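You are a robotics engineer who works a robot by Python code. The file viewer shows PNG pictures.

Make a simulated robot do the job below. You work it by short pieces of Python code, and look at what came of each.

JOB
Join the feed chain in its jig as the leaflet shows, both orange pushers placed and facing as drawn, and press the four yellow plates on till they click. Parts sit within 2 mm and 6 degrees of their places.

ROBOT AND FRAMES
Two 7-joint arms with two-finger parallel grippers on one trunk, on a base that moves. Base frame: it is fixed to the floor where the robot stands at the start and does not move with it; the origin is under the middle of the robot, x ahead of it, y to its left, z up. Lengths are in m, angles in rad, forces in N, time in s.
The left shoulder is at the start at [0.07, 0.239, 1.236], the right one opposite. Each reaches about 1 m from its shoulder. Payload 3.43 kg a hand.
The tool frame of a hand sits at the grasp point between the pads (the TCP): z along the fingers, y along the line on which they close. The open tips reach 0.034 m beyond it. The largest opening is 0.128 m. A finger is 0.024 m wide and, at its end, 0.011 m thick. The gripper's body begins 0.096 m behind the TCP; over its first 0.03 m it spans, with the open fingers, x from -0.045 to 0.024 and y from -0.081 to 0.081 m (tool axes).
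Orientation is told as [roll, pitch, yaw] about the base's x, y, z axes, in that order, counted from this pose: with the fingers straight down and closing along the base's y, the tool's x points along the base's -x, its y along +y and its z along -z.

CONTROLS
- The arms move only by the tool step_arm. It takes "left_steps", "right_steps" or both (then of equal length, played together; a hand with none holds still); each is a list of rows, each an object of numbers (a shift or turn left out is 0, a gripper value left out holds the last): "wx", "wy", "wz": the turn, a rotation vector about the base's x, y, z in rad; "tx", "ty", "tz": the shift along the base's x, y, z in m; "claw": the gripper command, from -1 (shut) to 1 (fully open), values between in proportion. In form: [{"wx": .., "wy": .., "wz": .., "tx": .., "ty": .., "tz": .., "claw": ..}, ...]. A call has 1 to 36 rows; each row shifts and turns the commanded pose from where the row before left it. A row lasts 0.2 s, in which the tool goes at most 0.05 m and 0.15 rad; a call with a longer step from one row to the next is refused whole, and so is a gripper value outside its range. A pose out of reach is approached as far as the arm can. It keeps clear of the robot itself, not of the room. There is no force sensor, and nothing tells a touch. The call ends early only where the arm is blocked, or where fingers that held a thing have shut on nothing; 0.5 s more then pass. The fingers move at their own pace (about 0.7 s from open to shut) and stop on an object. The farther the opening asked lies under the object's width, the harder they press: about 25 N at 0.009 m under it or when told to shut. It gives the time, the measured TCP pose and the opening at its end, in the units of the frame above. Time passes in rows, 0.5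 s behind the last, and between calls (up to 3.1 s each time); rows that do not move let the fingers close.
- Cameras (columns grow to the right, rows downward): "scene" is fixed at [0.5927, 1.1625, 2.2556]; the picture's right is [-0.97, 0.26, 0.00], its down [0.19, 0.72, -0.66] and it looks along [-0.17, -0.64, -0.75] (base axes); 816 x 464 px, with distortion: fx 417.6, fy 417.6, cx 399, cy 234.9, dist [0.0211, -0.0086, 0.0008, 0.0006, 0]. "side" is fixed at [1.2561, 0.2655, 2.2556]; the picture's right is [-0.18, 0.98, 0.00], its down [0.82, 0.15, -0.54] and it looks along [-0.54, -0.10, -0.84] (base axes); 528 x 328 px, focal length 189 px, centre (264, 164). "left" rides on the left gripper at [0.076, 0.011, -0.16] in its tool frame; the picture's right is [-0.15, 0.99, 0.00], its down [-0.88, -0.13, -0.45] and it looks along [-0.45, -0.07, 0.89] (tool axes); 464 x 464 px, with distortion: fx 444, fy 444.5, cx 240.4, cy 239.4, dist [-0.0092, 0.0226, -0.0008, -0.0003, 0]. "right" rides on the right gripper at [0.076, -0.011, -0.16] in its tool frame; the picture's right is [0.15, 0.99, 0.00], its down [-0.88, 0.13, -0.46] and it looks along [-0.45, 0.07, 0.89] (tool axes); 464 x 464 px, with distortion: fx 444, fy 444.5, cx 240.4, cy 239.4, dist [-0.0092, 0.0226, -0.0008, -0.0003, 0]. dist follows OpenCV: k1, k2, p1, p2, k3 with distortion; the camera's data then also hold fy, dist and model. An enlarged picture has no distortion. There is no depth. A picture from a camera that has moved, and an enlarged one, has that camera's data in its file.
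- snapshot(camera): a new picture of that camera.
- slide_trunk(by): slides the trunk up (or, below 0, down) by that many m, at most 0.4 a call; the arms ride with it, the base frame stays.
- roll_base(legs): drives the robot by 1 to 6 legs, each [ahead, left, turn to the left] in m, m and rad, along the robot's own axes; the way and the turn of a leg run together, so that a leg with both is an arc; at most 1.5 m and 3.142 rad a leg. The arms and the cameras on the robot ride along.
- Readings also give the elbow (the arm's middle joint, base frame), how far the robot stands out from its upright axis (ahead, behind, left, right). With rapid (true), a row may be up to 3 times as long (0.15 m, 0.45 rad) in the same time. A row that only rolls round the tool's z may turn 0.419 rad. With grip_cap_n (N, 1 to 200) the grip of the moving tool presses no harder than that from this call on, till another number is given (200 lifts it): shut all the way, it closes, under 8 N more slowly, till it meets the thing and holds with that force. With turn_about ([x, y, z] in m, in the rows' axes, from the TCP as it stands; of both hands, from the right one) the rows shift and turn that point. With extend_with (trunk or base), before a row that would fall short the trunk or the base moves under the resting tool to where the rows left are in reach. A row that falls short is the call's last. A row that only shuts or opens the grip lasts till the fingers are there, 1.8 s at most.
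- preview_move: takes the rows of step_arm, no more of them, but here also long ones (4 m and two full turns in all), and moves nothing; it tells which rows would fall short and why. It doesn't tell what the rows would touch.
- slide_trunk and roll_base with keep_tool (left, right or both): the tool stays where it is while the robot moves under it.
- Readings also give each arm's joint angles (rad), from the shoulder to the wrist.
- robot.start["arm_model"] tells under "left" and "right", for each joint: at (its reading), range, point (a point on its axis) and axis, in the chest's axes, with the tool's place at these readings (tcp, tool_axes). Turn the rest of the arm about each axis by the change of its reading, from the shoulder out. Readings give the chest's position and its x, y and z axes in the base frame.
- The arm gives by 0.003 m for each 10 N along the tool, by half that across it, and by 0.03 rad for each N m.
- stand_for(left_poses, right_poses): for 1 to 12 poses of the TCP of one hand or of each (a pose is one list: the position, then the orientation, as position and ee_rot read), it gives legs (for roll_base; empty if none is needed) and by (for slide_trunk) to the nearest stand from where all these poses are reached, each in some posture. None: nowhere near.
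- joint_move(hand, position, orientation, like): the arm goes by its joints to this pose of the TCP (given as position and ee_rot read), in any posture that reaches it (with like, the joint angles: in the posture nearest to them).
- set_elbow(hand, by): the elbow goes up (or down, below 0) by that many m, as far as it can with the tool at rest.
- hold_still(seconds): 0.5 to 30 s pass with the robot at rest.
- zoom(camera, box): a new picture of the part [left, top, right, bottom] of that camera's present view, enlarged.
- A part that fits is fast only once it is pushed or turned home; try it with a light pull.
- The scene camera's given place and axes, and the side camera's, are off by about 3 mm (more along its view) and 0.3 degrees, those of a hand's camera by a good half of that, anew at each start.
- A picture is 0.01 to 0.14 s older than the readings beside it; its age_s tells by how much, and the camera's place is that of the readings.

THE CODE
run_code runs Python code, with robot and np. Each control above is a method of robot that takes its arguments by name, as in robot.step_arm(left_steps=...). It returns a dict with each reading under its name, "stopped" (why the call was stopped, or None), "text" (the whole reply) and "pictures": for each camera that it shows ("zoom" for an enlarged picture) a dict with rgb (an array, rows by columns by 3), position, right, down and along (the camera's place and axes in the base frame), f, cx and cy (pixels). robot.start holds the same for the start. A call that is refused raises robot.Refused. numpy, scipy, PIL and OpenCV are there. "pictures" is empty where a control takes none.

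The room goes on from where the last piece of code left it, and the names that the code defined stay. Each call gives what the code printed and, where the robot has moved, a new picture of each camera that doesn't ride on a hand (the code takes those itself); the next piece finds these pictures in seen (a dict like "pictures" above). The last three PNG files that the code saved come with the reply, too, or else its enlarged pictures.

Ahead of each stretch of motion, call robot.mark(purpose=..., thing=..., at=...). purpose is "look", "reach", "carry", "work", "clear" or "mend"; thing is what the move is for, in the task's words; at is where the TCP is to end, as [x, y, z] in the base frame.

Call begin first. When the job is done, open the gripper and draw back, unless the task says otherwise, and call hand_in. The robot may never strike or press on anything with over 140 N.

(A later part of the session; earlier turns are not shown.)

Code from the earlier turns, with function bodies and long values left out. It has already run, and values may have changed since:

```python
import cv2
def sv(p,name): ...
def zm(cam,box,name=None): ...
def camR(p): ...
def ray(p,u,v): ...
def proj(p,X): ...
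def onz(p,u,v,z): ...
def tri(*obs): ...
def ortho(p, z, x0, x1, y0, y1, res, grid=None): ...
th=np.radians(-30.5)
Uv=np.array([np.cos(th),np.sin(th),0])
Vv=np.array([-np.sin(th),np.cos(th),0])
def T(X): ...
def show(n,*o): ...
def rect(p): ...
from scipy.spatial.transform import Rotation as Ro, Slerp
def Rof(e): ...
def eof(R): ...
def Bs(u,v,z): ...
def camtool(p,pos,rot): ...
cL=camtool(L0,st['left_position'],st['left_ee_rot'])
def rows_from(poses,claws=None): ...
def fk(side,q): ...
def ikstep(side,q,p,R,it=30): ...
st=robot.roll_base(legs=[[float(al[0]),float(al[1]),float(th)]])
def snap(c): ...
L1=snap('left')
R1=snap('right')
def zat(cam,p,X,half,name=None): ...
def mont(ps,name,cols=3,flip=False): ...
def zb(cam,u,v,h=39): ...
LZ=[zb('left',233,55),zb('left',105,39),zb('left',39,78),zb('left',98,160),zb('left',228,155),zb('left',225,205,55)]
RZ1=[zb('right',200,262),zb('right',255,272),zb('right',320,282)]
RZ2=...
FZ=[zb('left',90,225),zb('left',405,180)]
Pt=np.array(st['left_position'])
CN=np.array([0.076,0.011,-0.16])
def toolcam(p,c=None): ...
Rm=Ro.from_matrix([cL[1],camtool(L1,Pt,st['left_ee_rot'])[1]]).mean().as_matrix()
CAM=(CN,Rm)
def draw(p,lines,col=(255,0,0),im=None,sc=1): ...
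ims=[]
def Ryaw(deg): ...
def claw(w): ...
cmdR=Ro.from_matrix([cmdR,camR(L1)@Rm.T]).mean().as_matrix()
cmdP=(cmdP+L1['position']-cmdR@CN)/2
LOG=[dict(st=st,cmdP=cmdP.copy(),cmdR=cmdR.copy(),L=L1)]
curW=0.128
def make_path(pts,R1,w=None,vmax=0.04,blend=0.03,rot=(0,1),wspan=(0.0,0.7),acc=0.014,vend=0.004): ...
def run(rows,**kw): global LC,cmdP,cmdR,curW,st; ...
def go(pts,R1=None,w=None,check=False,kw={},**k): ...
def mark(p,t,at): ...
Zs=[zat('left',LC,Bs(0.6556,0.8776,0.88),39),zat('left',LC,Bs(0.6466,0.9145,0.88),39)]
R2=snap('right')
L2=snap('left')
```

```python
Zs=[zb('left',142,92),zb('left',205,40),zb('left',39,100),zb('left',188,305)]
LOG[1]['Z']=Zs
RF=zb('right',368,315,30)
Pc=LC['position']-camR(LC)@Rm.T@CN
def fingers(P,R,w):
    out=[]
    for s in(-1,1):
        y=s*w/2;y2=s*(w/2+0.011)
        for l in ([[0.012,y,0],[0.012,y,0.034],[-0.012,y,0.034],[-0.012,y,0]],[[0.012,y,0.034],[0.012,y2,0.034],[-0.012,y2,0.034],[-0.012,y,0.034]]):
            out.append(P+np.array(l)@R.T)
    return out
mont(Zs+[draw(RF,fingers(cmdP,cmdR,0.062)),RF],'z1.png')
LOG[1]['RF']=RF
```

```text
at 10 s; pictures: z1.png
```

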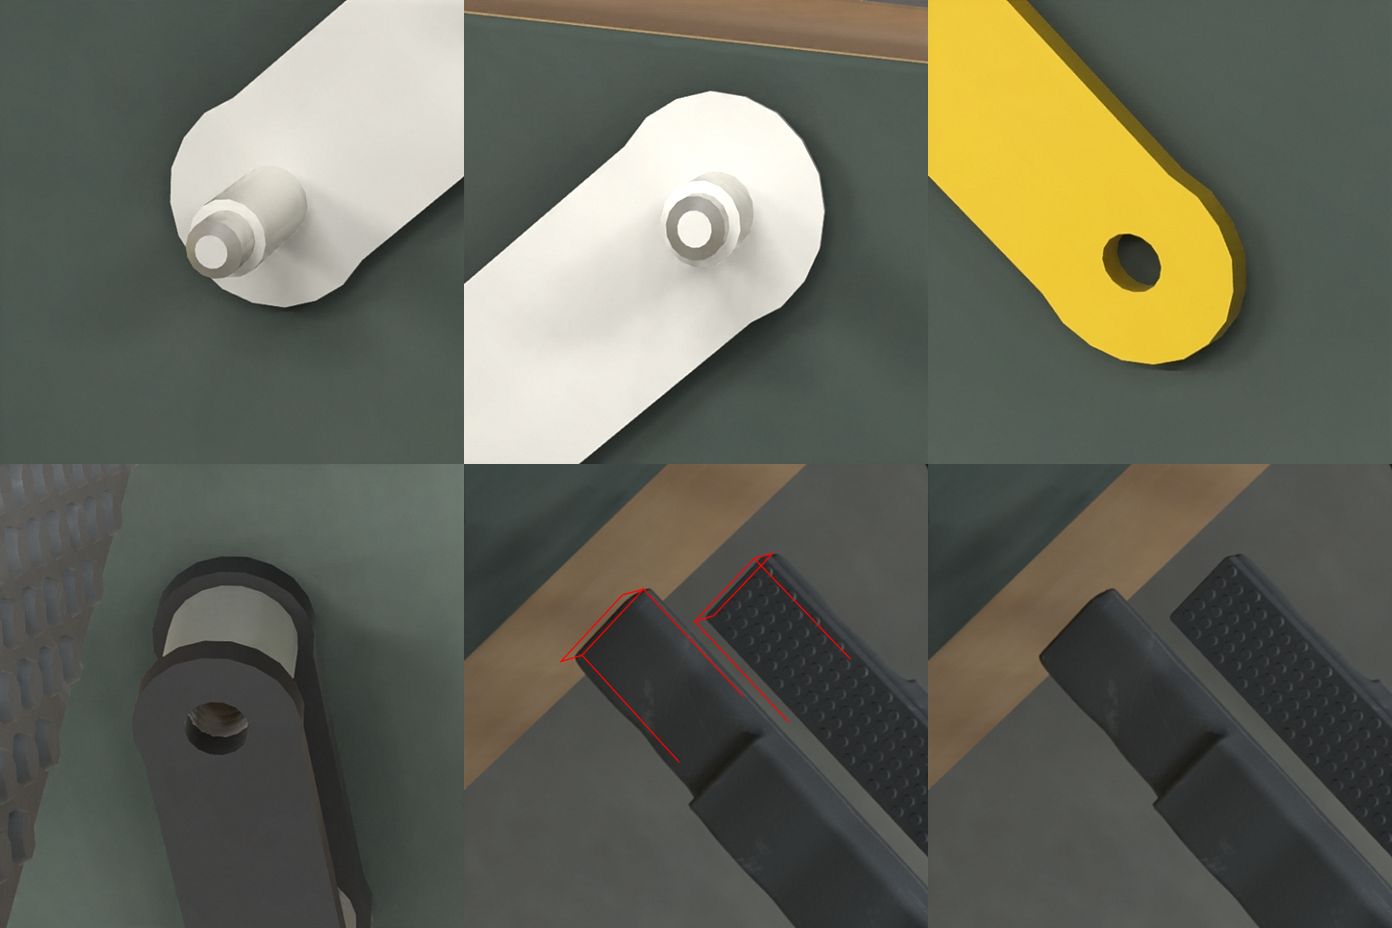

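```python
from scipy.optimize import least_squares
def nrm(p,u,v):
    K=np.array([[p['f'],0,p['cx']],[0,p.get('fy',p['f']),p['cy']],[0,0,1]])
    d=np.array(p['dist'],float) if 'dist' in p else None
    return cv2.undistortPoints(np.array([[[u,v]]],float),K,d)[0,0]
OBS=[];CONS=[]
def ob(k,cam,name,p,u,v,sig=1.5): OBS.append((k,cam,name,nrm(p,u,v),sig/min(p['f'],2700)))
# finger corners: name ('F',sx,sy)
ob(0,'L',('F',1,-1),FZ[0],445/1.5,63/1.5,3);ob(0,'L',('F',-1,-1),FZ[0],570/1.5,452/1.5,3)
ob(0,'L',('F',1,1),FZ[1],150/1.5,107/1.5,3);ob(0,'L',('F',-1,1),FZ[1],150/1.5,535/1.5,3)
F1=LOG[1]['F']
ob(1,'L',('F',1,-1),F1[0],238,97,3);ob(1,'L',('F',-1,-1),F1[0],298,368,4)
ob(1,'L',('F',1,1),F1[1],206,97,3);ob(1,'L',('F',-1,1),F1[1],219,384,4)
ob(1,'R',('F',1,1),RF,1232-928,553-464,2);ob(1,'R',('F',-1,1),RF,1169-928,619-464,2)
ob(0,'L','red',LZ[2],133,262);ob(0,'R','red',RZ2[0],344,337)
ob(0,'L','Y1a',LZ[1],137.5,80.5);ob(0,'R','Y1a',RZ1[2],413,114)
ob(0,'L','Y1b',LZ[1],335,244.5);ob(0,'R','Y1b',RZ1[2],373,191);ob(1,'L','Y1b',Zs[2],204,262.5)
ob(0,'L','P1a0',LZ[0],117,292.5);ob(0,'R','P1a0',RZ2[1],244,323)
ob(0,'L','P1b0',LZ[0],337,201);ob(0,'R','P1b0',RZ2[1],348,296)
ob(0,'L','O2a',LZ[3],213,151.5);ob(0,'R','O2a',RZ2[4],279,202)
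ob(0,'L','O2b',LZ[3],308,343);ob(0,'R','O2b',RZ2[4],161,337)
ob(0,'L','B1a',LZ[4],186.5,157);ob(1,'L','B1a',Zs[3],217,728-464);ob(0,'L','B1b',LZ[4],262,349);ob(0,'R','B1b',RZ2[4],858-464,826-464)
ob(1,'L','P1a',Zs[0],210.5,252);ob(1,'L','P1b',Zs[1],693.5-464,229)
rr=zb('right',355,292,20);ob(1,'R','P1a',rr,1316-928,580-464)
for n,(u,v) in dict(Y3a=(1033,643),Y3b=(982,758),Y4a=(1289,828),Y4b=(1366,919),P2a=(1166,706),P2b=(1308.5,730)).items(): ob(0,'L',n,LZ[5],u-928,v-464)
# kinds give a shared height; pairs a shared pitch
KIND={'Y':0.8644,'P':0.889,'O':0.8797,'B':0.8797}
def kind(n):
    if n=='red' or n.startswith('pin'): return 'J'
    if n[0] in 'YPOB' and n[1].isdigit(): return 'B' if n[0]=='O' else n[0]
KZ={'Y':0.8644,'P':0.889,'B':0.8797,'J':0.9013}
PAIRS=[(k+'a',k+'b') for k in 'Y1 Y2 Y3 Y4 P1 P2 P3 P4 B1 B2 O1 O2'.split()]+[('P1a0','P1b0')]+[('pin%d'%i,'pin%d'%(i+1)) for i in(1,3,5,7)]
RP=np.array(R1['position']);RR_=camR(R1)
def rv(w): return Ro.from_rotvec(w).as_matrix()
def lg(R): return Ro.from_matrix(R).as_rotvec()
LM={}
def BA(verbose=True):
    global CAM,RCAM,LM,POSE,KZ,PITCH,OFF,FG
    ks=sorted({o[0] for o in OBS});names=sorted({o[2] for o in OBS if isinstance(o[2],str)})
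    for n in names:
        if n not in LM:
            k,cam,_,xy,_=[o for o in OBS if o[2]==n][0]
            if cam=='L': o=LOG[k]['cmdP']+LOG[k]['cmdR']@CN;d=LOG[k]['cmdR']@Rm@np.r_[xy,1]
            else: o=RP;d=RR_@np.r_[xy,1]
            LM[n]=o+d*(KZ.get(kind(n),0.875)-o[2])/d[2]
    kk=list(KZ);N0=26+len(kk)
    x0=np.r_[np.zeros(12),np.zeros(6),[0.012,0.001,0.034,0.038],np.zeros(4),[KZ[k] for k in kk],np.zeros(6*len(ks)),np.concatenate([LM[n] for n in names])]
    ki={k:i for i,k in enumerate(ks)};ni={n:i for i,n in enumerate(names)}
    meas=[]
    for k in ks:
        l=LOG[k];Rc=camR(l['L'])@Rm.T
        meas.append([np.r_[l['st']['left_position']-l['cmdP'],lg(Rof(l['st']['left_ee_rot'])@l['cmdR'].T)],np.r_[l['L']['position']-Rc@CN-l['cmdP'],lg(Rc@l['cmdR'].T)]])
    meas=np.array(meas);cP=np.array([LOG[k]['cmdP'] for k in ks]);cRr=np.array([LOG[k]['cmdR'] for k in ks])
    wcmd=np.array([0.1 if LOG[k].get('contact') else 1 for k in ks])[:,None]
    sg=np.r_[[0.0008]*3,[0.0015]*3];sc=np.r_[[0.0006]*3,[0.002]*3]
    def un(x):
        S=x[N0:N0+6*len(ks)].reshape(-1,6);return S,x[N0+6*len(ks):].reshape(-1,3),cP+S[:,:3],Ro.from_rotvec(S[:,3:]).as_matrix()@cRr
    def f(x,det=False):
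        S,X,P,R=un(x);c=CN+x[0:3];Rc=rv(x[3:6])@Rm;rp=RP+x[6:9];rR=rv(x[9:12])@RR_
        r=[]
        for k,cam,n,xy,s in OBS:
            i=ki[k]
            if isinstance(n,str): W=X[ni[n]]
            else: W=P[i]+R[i]@np.array([n[1]*x[18],n[2]*(LOG[k]['st']['left_opening']/2+x[19]),x[20]])
            q=((W-P[i])@R[i]-c)@Rc if cam=='L' else (W-rp)@rR
            r.append((q[:2]/q[2]-xy)/s)
        if det: return np.array(r)
        r+=[x[0:3]/0.002,x[3:6]/0.003,x[6:9]/0.002,x[9:12]/0.0035,x[12:15]/0.002,x[15:18]/0.004,(x[18:22]-[0.012,0.001,0.034,0.03805])/[0.0005,0.001,0.0005,0.0001],x[22:26]]
        r+=[((S[:,None]-meas)/sg).ravel(),((S-x[12:18])/sc*wcmd).ravel()]
        r.append([(X[ni[n],2]-x[26+kk.index(kind(n))])/0.00015 for n in names if kind(n)])
        r.append([(np.linalg.norm(X[ni[a]]-X[ni[b]])-x[21])/0.00005 for a,b in PAIRS if a in ni and b in ni])
        return np.concatenate(r)
    s=least_squares(f,x0,x_scale=1e-3,loss='soft_l1',f_scale=2.5,max_nfev=12);x=s.x
    S,X,P,R=un(x);CAM=(CN+x[0:3],rv(x[3:6])@Rm);RCAM=(RP+x[6:9],rv(x[9:12])@RR_)
    LM={n:X[ni[n]] for n in names};POSE={k:(P[ki[k]],R[ki[k]]) for k in ks};KZ={k:x[26+i] for i,k in enumerate(kk)};PITCH=x[21];OFF=x[12:18];FG=x[18:21]
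    sd=np.sqrt(np.diag(np.linalg.pinv(s.jac.T@s.jac)))
    if verbose:
        print('mount',x[:6]*1e3,'sd',(sd[:6]*1e3).round(1),'\nright',x[6:12]*1e3,'\noff',T(x[12:15])*1e3,T(x[15:18])*1e3,'finger,pitch',x[18:22]*1e3,{k:round(float(v),4) for k,v in KZ.items()},sd[26]*1e3)
        for k in ks[-4:]: print(' st',k,(T(S[ki[k],:3])*1e3).round(2),(T(S[ki[k],3:])*1e3).round(1))
    d=f(x,True);print('rms',np.sqrt((d**2).mean()).round(2),[(o[:3],e.round(1)) for o,e in zip(OBS,d) if np.abs(e).max()>2.5])
BA()
for n in LM: print(n,T(LM[n]))
```

```text
mount [ 0.747  -0.3805  0.9984  1.4566 -2.8909  0.8989] sd [0.5 0.5 0.8 2.  2.  1.5] 
right [ 1.1805 -0.2168 -0.094   0.0857  0.8319 -0.5276] 
off [-0.5189 -0.1667  0.3802] [0.0419 1.1095 1.195 ] finger,pitch [11.7136  0.7036 33.9332 38.0307] {'Y': 0.8647, 'P': 0.8889, 'B': 0.8798, 'J': 0.9014} 0.8555181683067645
 st 0 [-0.07 -0.13  0.2 ] [-0.1 -0.2  0.1]
 st 1 [-1.02 -0.22  0.59] [0.2 2.7 2.6]
rms 0.46 []
B1a [0.7333 0.87   0.8798]
B1b [0.7704 0.8786 0.8798]
O2a [0.7206 0.7371 0.8798]
O2b [0.7578 0.7446 0.8798]
P1a [0.6109 0.8453 0.8889]
P1a0 [0.6562 0.8756 0.8889]
P1b [0.5854 0.8735 0.8889]
P1b0 [0.6473 0.9126 0.8889]
P2a [0.804  0.8668 0.8889]
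P2b [0.8156 0.9031 0.8889]
Y1a [0.5971 0.7622 0.8647]
Y1b [0.6251 0.788  0.8647]
Y3a [0.791  0.8311 0.8647]
Y3b [0.8232 0.8108 0.8647]
Y4a [0.856  0.894  0.8647]
Y4b [0.8889 0.9132 0.8647]
red [0.6475 0.6938 0.9014]
at 10 s; pictures: 085_zoom.png
```

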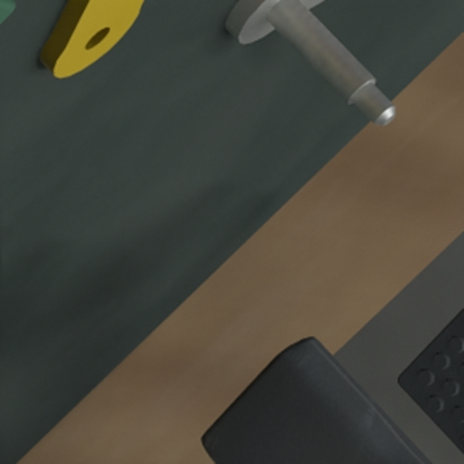

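```python
def cen(n): return (LM[n+'a']+LM[n+'b'])/2
def ang(n):
    d=T(LM[n+'b']-LM[n+'a']);return np.degrees(np.arctan2(d[1],d[0]))
def wz(p,z): return np.array([p[0],p[1],z])
c=cen('P1')-OFF[:3];print(T(c),ang('P1')-90)
mark('reach','first pin link',wz(c,0.9025))
go([wz(c,0.942),wz(c,0.9025)],Ryaw(ang('P1')-90.1),blend=0.02,rot=(0,0.62),vmax=0.02,check=True)
def LP(p,k=None):
    # picture with the fitted left camera at the fitted (or expected) tool pose
    k=len(LOG)-1 if k is None else k
    P,R=POSE[k] if k in POSE else (LOG[k]['cmdP']+OFF[:3],rv(OFF[3:])@LOG[k]['cmdR'])
    return toolcam(p,(P+R@CAM[0],R@CAM[1]))
def RPc(p): return toolcam(p,RCAM)
def zl(X,h=39): return zat('left',LP(LC),X,h)
def zr(X,h=30): return zat('right',RPc(R1),X,h)
def circ(X,r,n=25):
    a=np.linspace(0,2*np.pi,n);return np.array(X)+r*np.stack([np.cos(a),np.sin(a),0*a],1)
Zs=[zl(LM['P1a']),zl(LM['P1b'])]
mont([LC]+[draw(LP(z),[circ(LM['P1a'],0.0013),circ(LM['P1b'],0.0013)]) for z in Zs],'z1.png')
```

```text
[0.5986 0.8595 0.8885] 42.18355360450914
#2 t=11.6 n=8 stopped=None cmd [0.5986 0.8595 0.9025] yaw 42.1 open 0.0619
  read-cmd mm [-2.7 -1.9  1.7] mrad [ 0.7 -0.7 -1.2] | cam-cmd [-0.7 -1.8  0.7] [ 1.6 -2.6 -1.2]
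  q [-0.815  2.217  0.173  2.197  1.518 -0.726  1.698] elbow [0.44   1.0202 1.3926] chest z 1.2364
at 12 s; pictures: scene, side, z1.png
```

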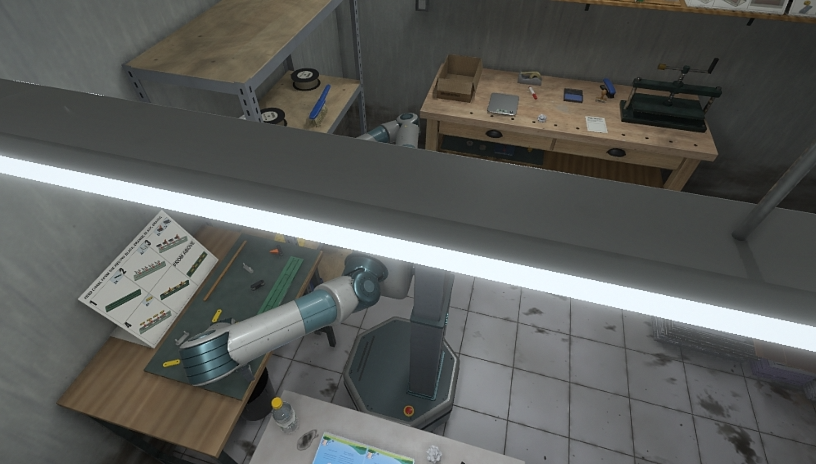

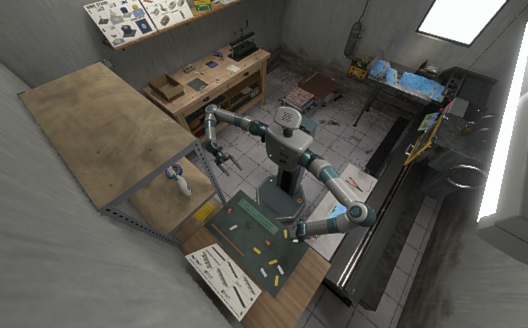

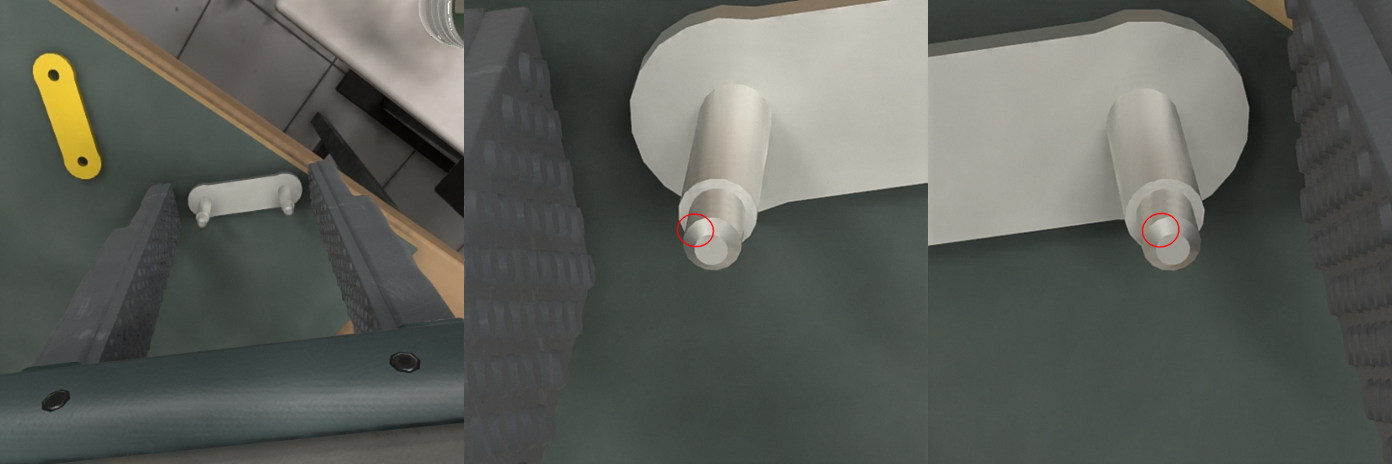

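```python
ob(2,'L','P1a',Zs[0],711-464,250);ob(2,'L','P1b',Zs[1],1173-928,250)
from scipy.ndimage import map_coordinates,gaussian_filter
def fitcirc(p,X,r,search=30,mode='dark',chan=None):
    # p: picture with pose; X expected centre of a level circle; returns pixel of the centre
    im=p['rgb'].astype(float);g=im.mean(2) if chan is None else im@np.array(chan,float)
    g=gaussian_filter(g,0.8)
    c=proj(p,X)[0];e=proj(p,circ(X,r,49)[:-1])-c;n=e/np.linalg.norm(e,axis=1)[:,None]
    def score(cs,s=1.0):
        a=cs[:,None]+e*s-1.5*n;b=cs[:,None]+e*s+1.5*n
        d=map_coordinates(g,[b[...,1],b[...,0]],order=1,mode='nearest')-map_coordinates(g,[a[...,1],a[...,0]],order=1,mode='nearest')
        d={'dark':d,'light':-d,'abs':np.abs(d)}[mode]
        return (np.sign(d)*np.sqrt(np.abs(d))).mean(1)
    gs=np.stack(np.meshgrid(*[np.arange(-search,search+1,1.0)]*2),-1).reshape(-1,2)
    best=max(((score(c+gs,s).max(),s,(c+gs)[score(c+gs,s).argmax()]) for s in(0.95,1,1.05)),key=lambda t:t[0])
    g2=np.stack(np.meshgrid(*[np.arange(-1.5,1.6,0.25)]*2),-1).reshape(-1,2)+best[2]
    best=max(((score(g2,s).max(),s,g2[score(g2,s).argmax()]) for s in best[1]+np.arange(-0.05,0.051,0.0125)),key=lambda t:t[0])
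    vis=p['rgb'].copy()
    for q in (best[2]+e*best[1])[::3]: cv2.circle(vis,tuple(np.int32(q*16)),14,(255,0,0),-1,cv2.LINE_AA,4)
    cv2.putText(vis,'r=%.2f s=%.1f'%(r*best[1]*1e3,best[0]),(5,15),0,0.5,(0,255,255),1)
    return best[2],vis,r*best[1],best[0]
FEAT={'Y':(0.00265,'dark',(0.5,0.5,0)),'B':(0.0033,'abs',None),'P':(0.00115,'light',None),'J':(0.00115,'light',None)}
def see(names,search=35,add=True):
    k=len(LOG)-1;vs=[]
    for n in names:
        z=zl(LM[n]);r,mode,chn=FEAT[kind(n)]
        c,vis,rr,s=fitcirc(LP(z),LM[n],r,search,mode,chn);cv2.putText(vis,n,(5,35),0,0.6,(0,255,255),1);vs.append(vis)
        LOG[k].setdefault('S',{})[n]=z
        if add: ob(k,'L',n,z,*c)
    return vs
def unob(k,n,cam='L'): OBS[:]=[o for o in OBS if not(o[0]==k and o[2]==n and o[1]==cam)]
vs=see(['Y1a','Y1b'])+see(['P1a','P1b'],add=False)
BA()
mont(vs,'z1.png',4)
mark('reach','first pin link',cmdP)
run([dict(claw=-1)],grip_cap_n=20)
HZ=[zl(LM['P1a']),zl(LM['P1b'])]
FF=[zat('left',toolcam(LC),[0,s*(st['left_opening']/2+0.003),0.034],39) for s in (-1,1)]
mont([LC]+HZ+FF,'z2.png')
```

```text
mount [ 0.4516 -0.6046  0.7282  0.4582 -1.0899  0.4738] sd [0.4 0.4 0.7 1.8 1.8 1.5] 
right [ 0.737  -0.3806 -0.1968 -0.1156  0.1204 -0.5858] 
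off [-0.6027 -0.6096  0.4333] [0.0676 0.0061 0.0795] finger,pitch [11.7145  0.7364 33.9353 37.996 ] {'Y': 0.8646, 'P': 0.889, 'B': 0.8799, 'J': 0.9014} 0.7951189788814292
 st 0 [ 0.28 -0.31  0.23] [-0.1 -0.7 -0.1]
 st 1 [-1.02 -0.03  0.67] [0.  1.5 1.3]
 st 2 [-1.39 -1.65  0.56] [ 0.6 -0.7 -0.7]
rms 0.48 []
#3 t=13.1 n=1 stopped=None cmd [0.5986 0.8595 0.9025] yaw 42.1 open 0.0425
  read-cmd mm [-1.8 -2.9  0.7] mrad [ 0.8  2.1 -0.2] | cam-cmd [-1.9 -2.4  0.7] [ 1.2  1.5 -0.5]
  q [-0.817  2.22   0.173  2.196  1.525 -0.726  1.695] elbow [0.4395 1.0202 1.394 ] chest z 1.2365
at 13 s; pictures: scene, side, z1.png, z2.png
```

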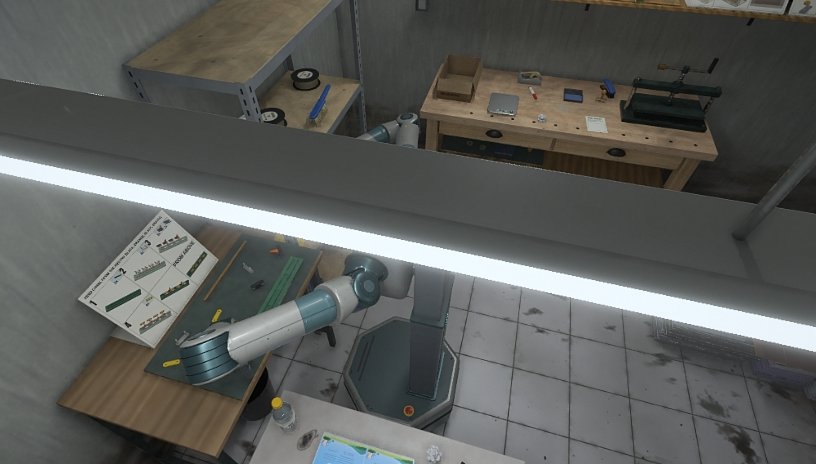

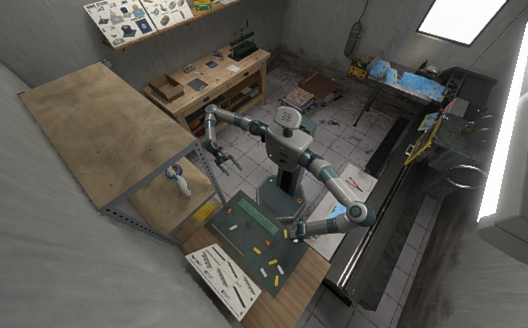

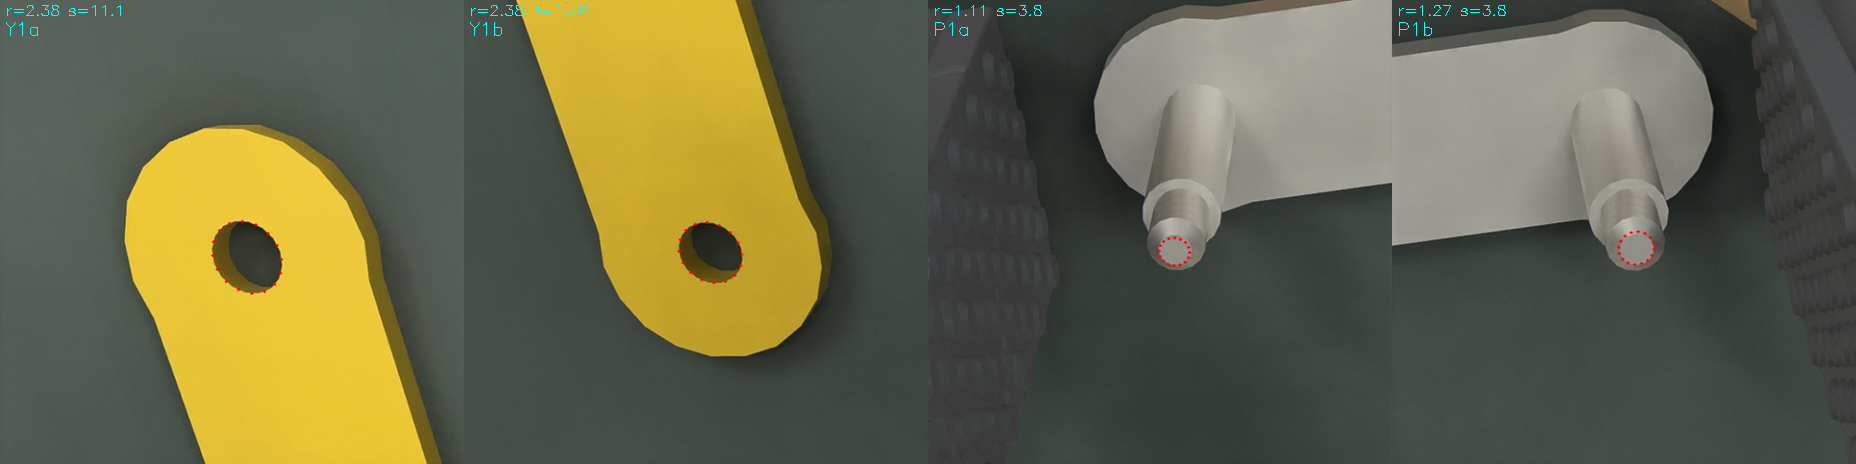

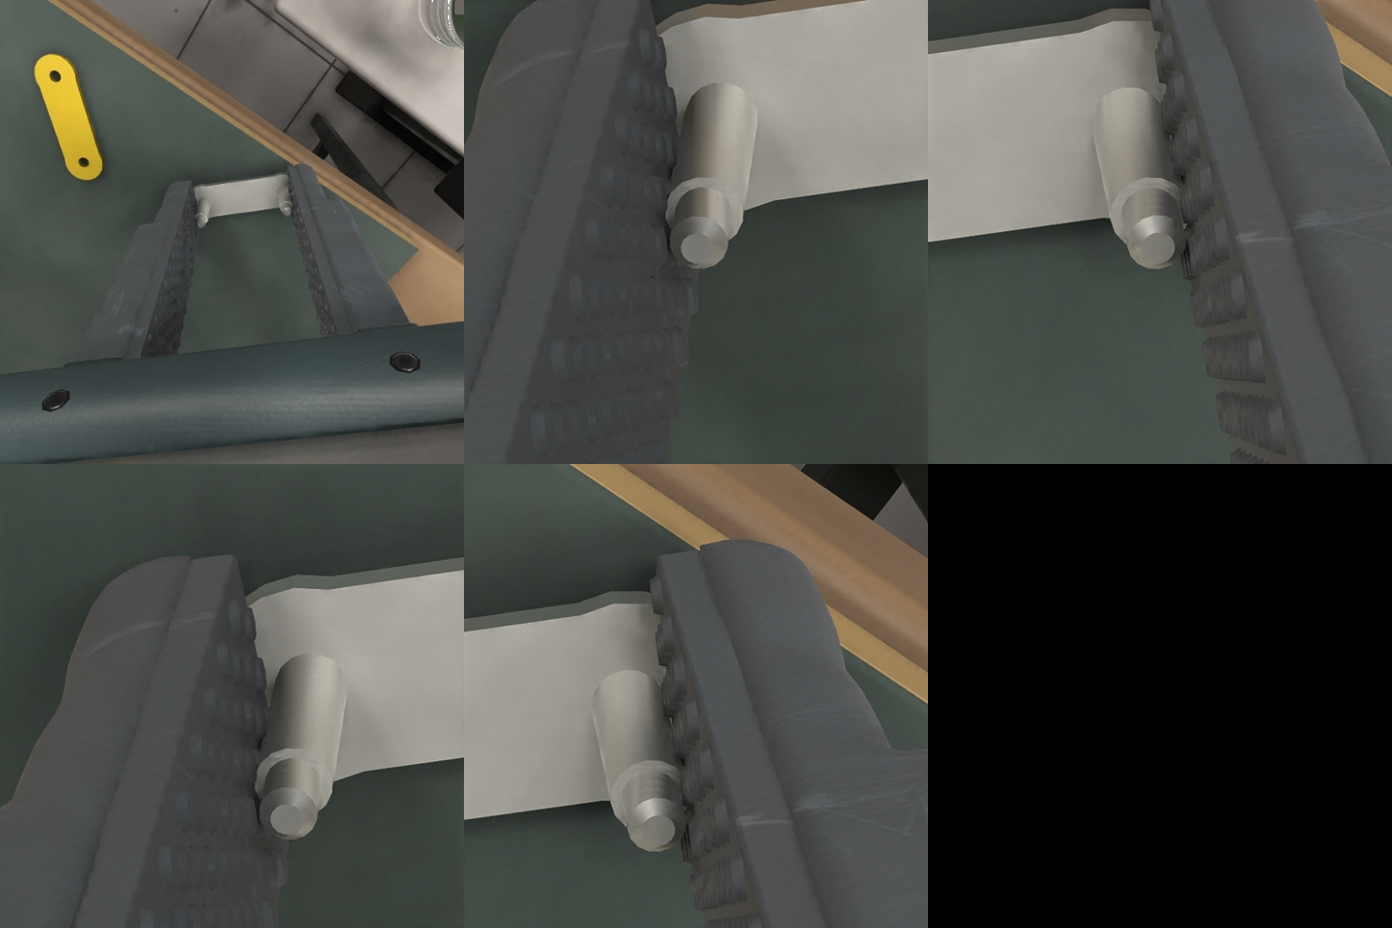

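```python
FEAT['Y']=(0.00235,'dark',(0.5,0.5,0))
ob(3,'L',('F',1,-1),FF[0],236,555-464,3);ob(3,'L',('F',1,1),FF[1],655-464,555-464,3)
vs=see(['Y1a','Y1b']);BA()
zj=0.8735
cs=[onz(RPc(RZ1[0]),262,71,zj),onz(RPc(RZ1[0]),38,339,zj),onz(RPc(RZ1[2]),329,172,zj),onz(RPc(RZ1[2]),184,322,zj)]
print([T(c) for c in cs])
d=T(cs[2]+cs[3]-cs[0]-cs[1]);ja=np.degrees(np.arctan2(-d[0],d[1]));print(ja,np.linalg.norm(d)/2)
def jig(s,z=0.8735,side=0):  # s pitches from the red pin
    a=np.radians(ja);return wz(LM['red']+s*0.038*Bs(np.sin(a),-np.cos(a),0)+side*Bs(np.cos(a),np.sin(a),0),z)
def intool(p,u,v,zt):
    o,d=ray(toolcam(p),u,v);return o+d*(zt-o[2])/d[2]
zt=POSE[3][0][2]-KZ['P']
HELD=np.array([intool(HZ[0],698-464,248,zt),intool(HZ[1],1158-928,247,zt)]);print(HELD*1e3,np.linalg.norm(HELD[0]-HELD[1]))
def sync():
    global cmdP,cmdR
    return POSE[len(LOG)-1][0]-cmdP
e=sync()
tgt=jig(1.5,0.9025+0.0125+0.016)-Ryaw(ja)@(HELD.mean(0)*[1,1,0])-e*[1,1,0]
print(T(tgt))
mark('carry','first pin link',wz(tgt,0.915))
go([wz(cmdP,0.965),wz(tgt,0.965),tgt],Ryaw(ja),blend=0.03,rot=(0.1,0.85),vmax=0.035,check=True)
JZ=[zl(jig(s,0.876)) for s in (0.5,2.5)]+[zl(jig(1.5,0.876),110)]
RJ=[zr(jig(1.5,0.885),30)]
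vs=see(['red'])
mont([LC]+JZ+RJ+vs,'z1.png')
```

```text
mount [ 0.5399 -0.6761  0.2983  0.1473 -0.4409  0.3879] sd [0.4 0.4 0.7 1.7 1.8 1.4] 
right [ 0.6138 -0.4652 -0.1412 -0.1925  0.0101 -0.6216] 
off [-0.3387 -0.5346  0.1139] [ 0.0091 -0.0003 -0.0046] finger,pitch [11.7473  0.8451 34.0219 37.9606] {'Y': 0.8646, 'P': 0.8891, 'B': 0.8799, 'J': 0.9014} 0.7687667720137374
 st 0 [ 0.75 -0.23 -0.03] [-0.  -0.5 -0.1]
 st 1 [-0.73  0.23  0.34] [0.1 0.5 0.4]
 st 2 [-1.12 -1.25  0.1 ] [ 0.2 -0.2 -0.3]
 st 3 [-1.25 -1.85  0.32] [ 0.1  0.3 -0.1]
rms 0.52 []
[array([0.616 , 0.3615, 0.8735]), array([0.6753, 0.3626, 0.8735]), array([0.6174, 0.7175, 0.8735]), array([0.6759, 0.7202, 0.8735])]
-0.15771454725164244 0.3568146258969274
[[ -1.9093 -18.807   13.7554]
 [ -1.7183  19.0658  13.7554]] 0.037873246913177054
[0.6468 0.6387 0.931 ]
#4 t=15.9 n=12 stopped=None cmd [0.6468 0.6387 0.931 ] yaw -0.2 open 0.0425
  read-cmd mm [-1.9 -0.7 -0.8] mrad [-3.   1.   3.1] | cam-cmd [-1.5 -1.5 -1.2] [-2.2  0.3  3.5]
  q [-1.145  2.557  0.78   2.19   1.566 -0.929  1.449] elbow [0.5734 0.9051 1.3718] chest z 1.2365
at 16 s; pictures: scene, side, z1.png
```

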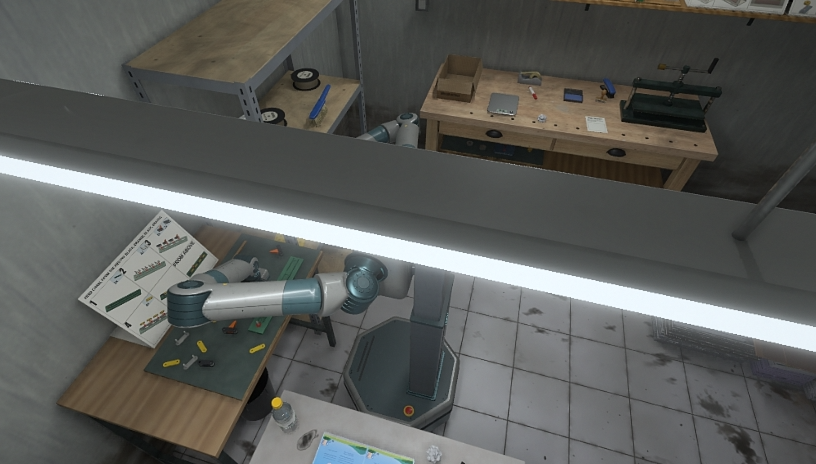

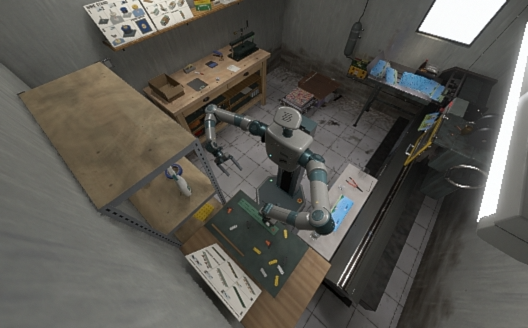

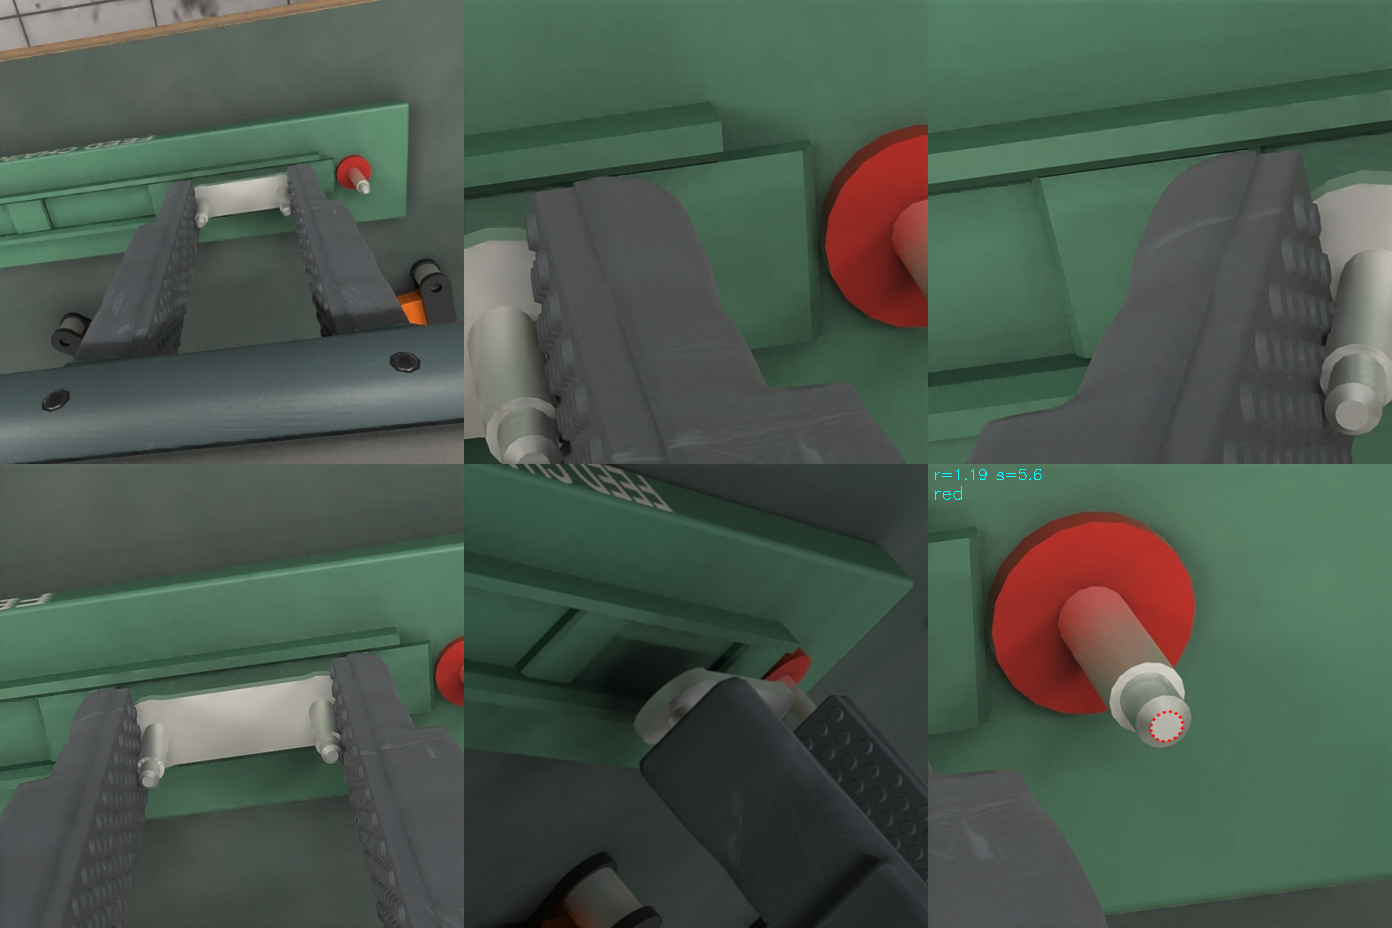

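```python
LM['B2a']=onz(LP(LC),66,340,KZ['B'])
vs=see(['O2a','B2a'])
ob(0,'R','B2a',RZ2[3],262,714-464);ob(0,'R','B2b',RZ2[3],274,822-464,2.5)
BA()
def held(names_xyz,feat,search=30):
    out=[];vs=[]
    for X in names_xyz:
        z=zat('left',toolcam(LC),X,39);r,mode,chn=FEAT[feat]
        c,vis,rr,s=fitcirc(toolcam(z),X,r,search,mode,chn);vs.append(vis);out.append(intool(z,*c,X[2]))
    out=np.array(out);print('held mm',(out*1e3).round(2).tolist(),'pitch %.2f'%(1e3*np.linalg.norm(out[0]-out[-1])));return out,vs
HELD,v2=held(HELD,'P')
mont(vs+v2,'z1.png',4)
def orthoT(p,z,u0,u1,v0,v1,res=0.0001,grid=0.005):
    us=np.arange(u1,u0,-res);vv=np.arange(v1,v0,-res);U,V=np.meshgrid(us,vv,indexing='ij')
    uv=proj(p,U.reshape(-1,1)*Uv+V.reshape(-1,1)*Vv+[0,0,z]).astype(np.float32)
    im=cv2.remap(p['rgb'],uv[:,0].reshape(U.shape),uv[:,1].reshape(U.shape),cv2.INTER_CUBIC)
    if grid:
        for g in np.arange(np.ceil(u0/grid)*grid,u1,grid):
            r=int(round((u1-g)/res));cv2.line(im,(0,r),(12,r),(255,255,0),1);cv2.putText(im,'%.0f'%(g*1e3),(14,r+4),0,0.35,(255,255,0),1)
        for g in np.arange(np.ceil(v0/grid)*grid,v1,grid):
            c=int(round((v1-g)/res));cv2.line(im,(c,0),(c,12),(255,255,0),1);cv2.putText(im,'%.0f'%(g*1e3),(c-10,24),0,0.35,(255,255,0),1)
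    return im
J4=[zl(jig(s,0.876)) for s in (4.5,3.8,2.9,0.5)]
lines=[[jig(0,0.8767,sd),jig(9,0.8767,sd)] for sd in(-0.0095,0.0095)]+[[jig(s,0.8767,-0.0095),jig(s,0.8767,0.0095)] for s in (0.5,2.5,4.5,6.5,8.5)]
mont([draw(LP(z),lines) for z in J4]+J4,'z2.png',4)
mont([draw(RPc(z),lines) for z in RZ1+[RZ2[2]]],'z3.png',4)
```

```text
mount [ 0.6195 -0.6737  0.5036  0.2779 -0.3319 -0.0426] sd [0.4 0.4 0.7 1.6 1.8 1.3] 
right [ 0.6722 -0.4329 -0.0641 -0.2099 -0.0327 -0.6506] 
off [-0.3477 -0.3662 -0.0414] [-0.0047 -0.0027  0.0088] finger,pitch [11.7819  0.8727 34.3263 37.9183] {'Y': 0.8646, 'P': 0.8891, 'B': 0.8799, 'J': 0.9017} 0.7711330810481484
 st 1 [-0.54  0.36  0.39] [0.1 0.3 0.3]
 st 2 [-0.81 -1.05  0.07] [ 0.1 -0.1 -0.2]
 st 3 [-0.95 -1.64  0.26] [ 0.   0.2 -0.1]
 st 4 [-1.79 -0.29 -0.96] [-0.4  0.2  0.5]
rms 0.64 []
held mm [[-1.85, -18.94, 13.76], [-0.21, 18.34, 13.76]] pitch 37.31
at 16 s; pictures: z1.png, z2.png, z3.png
```

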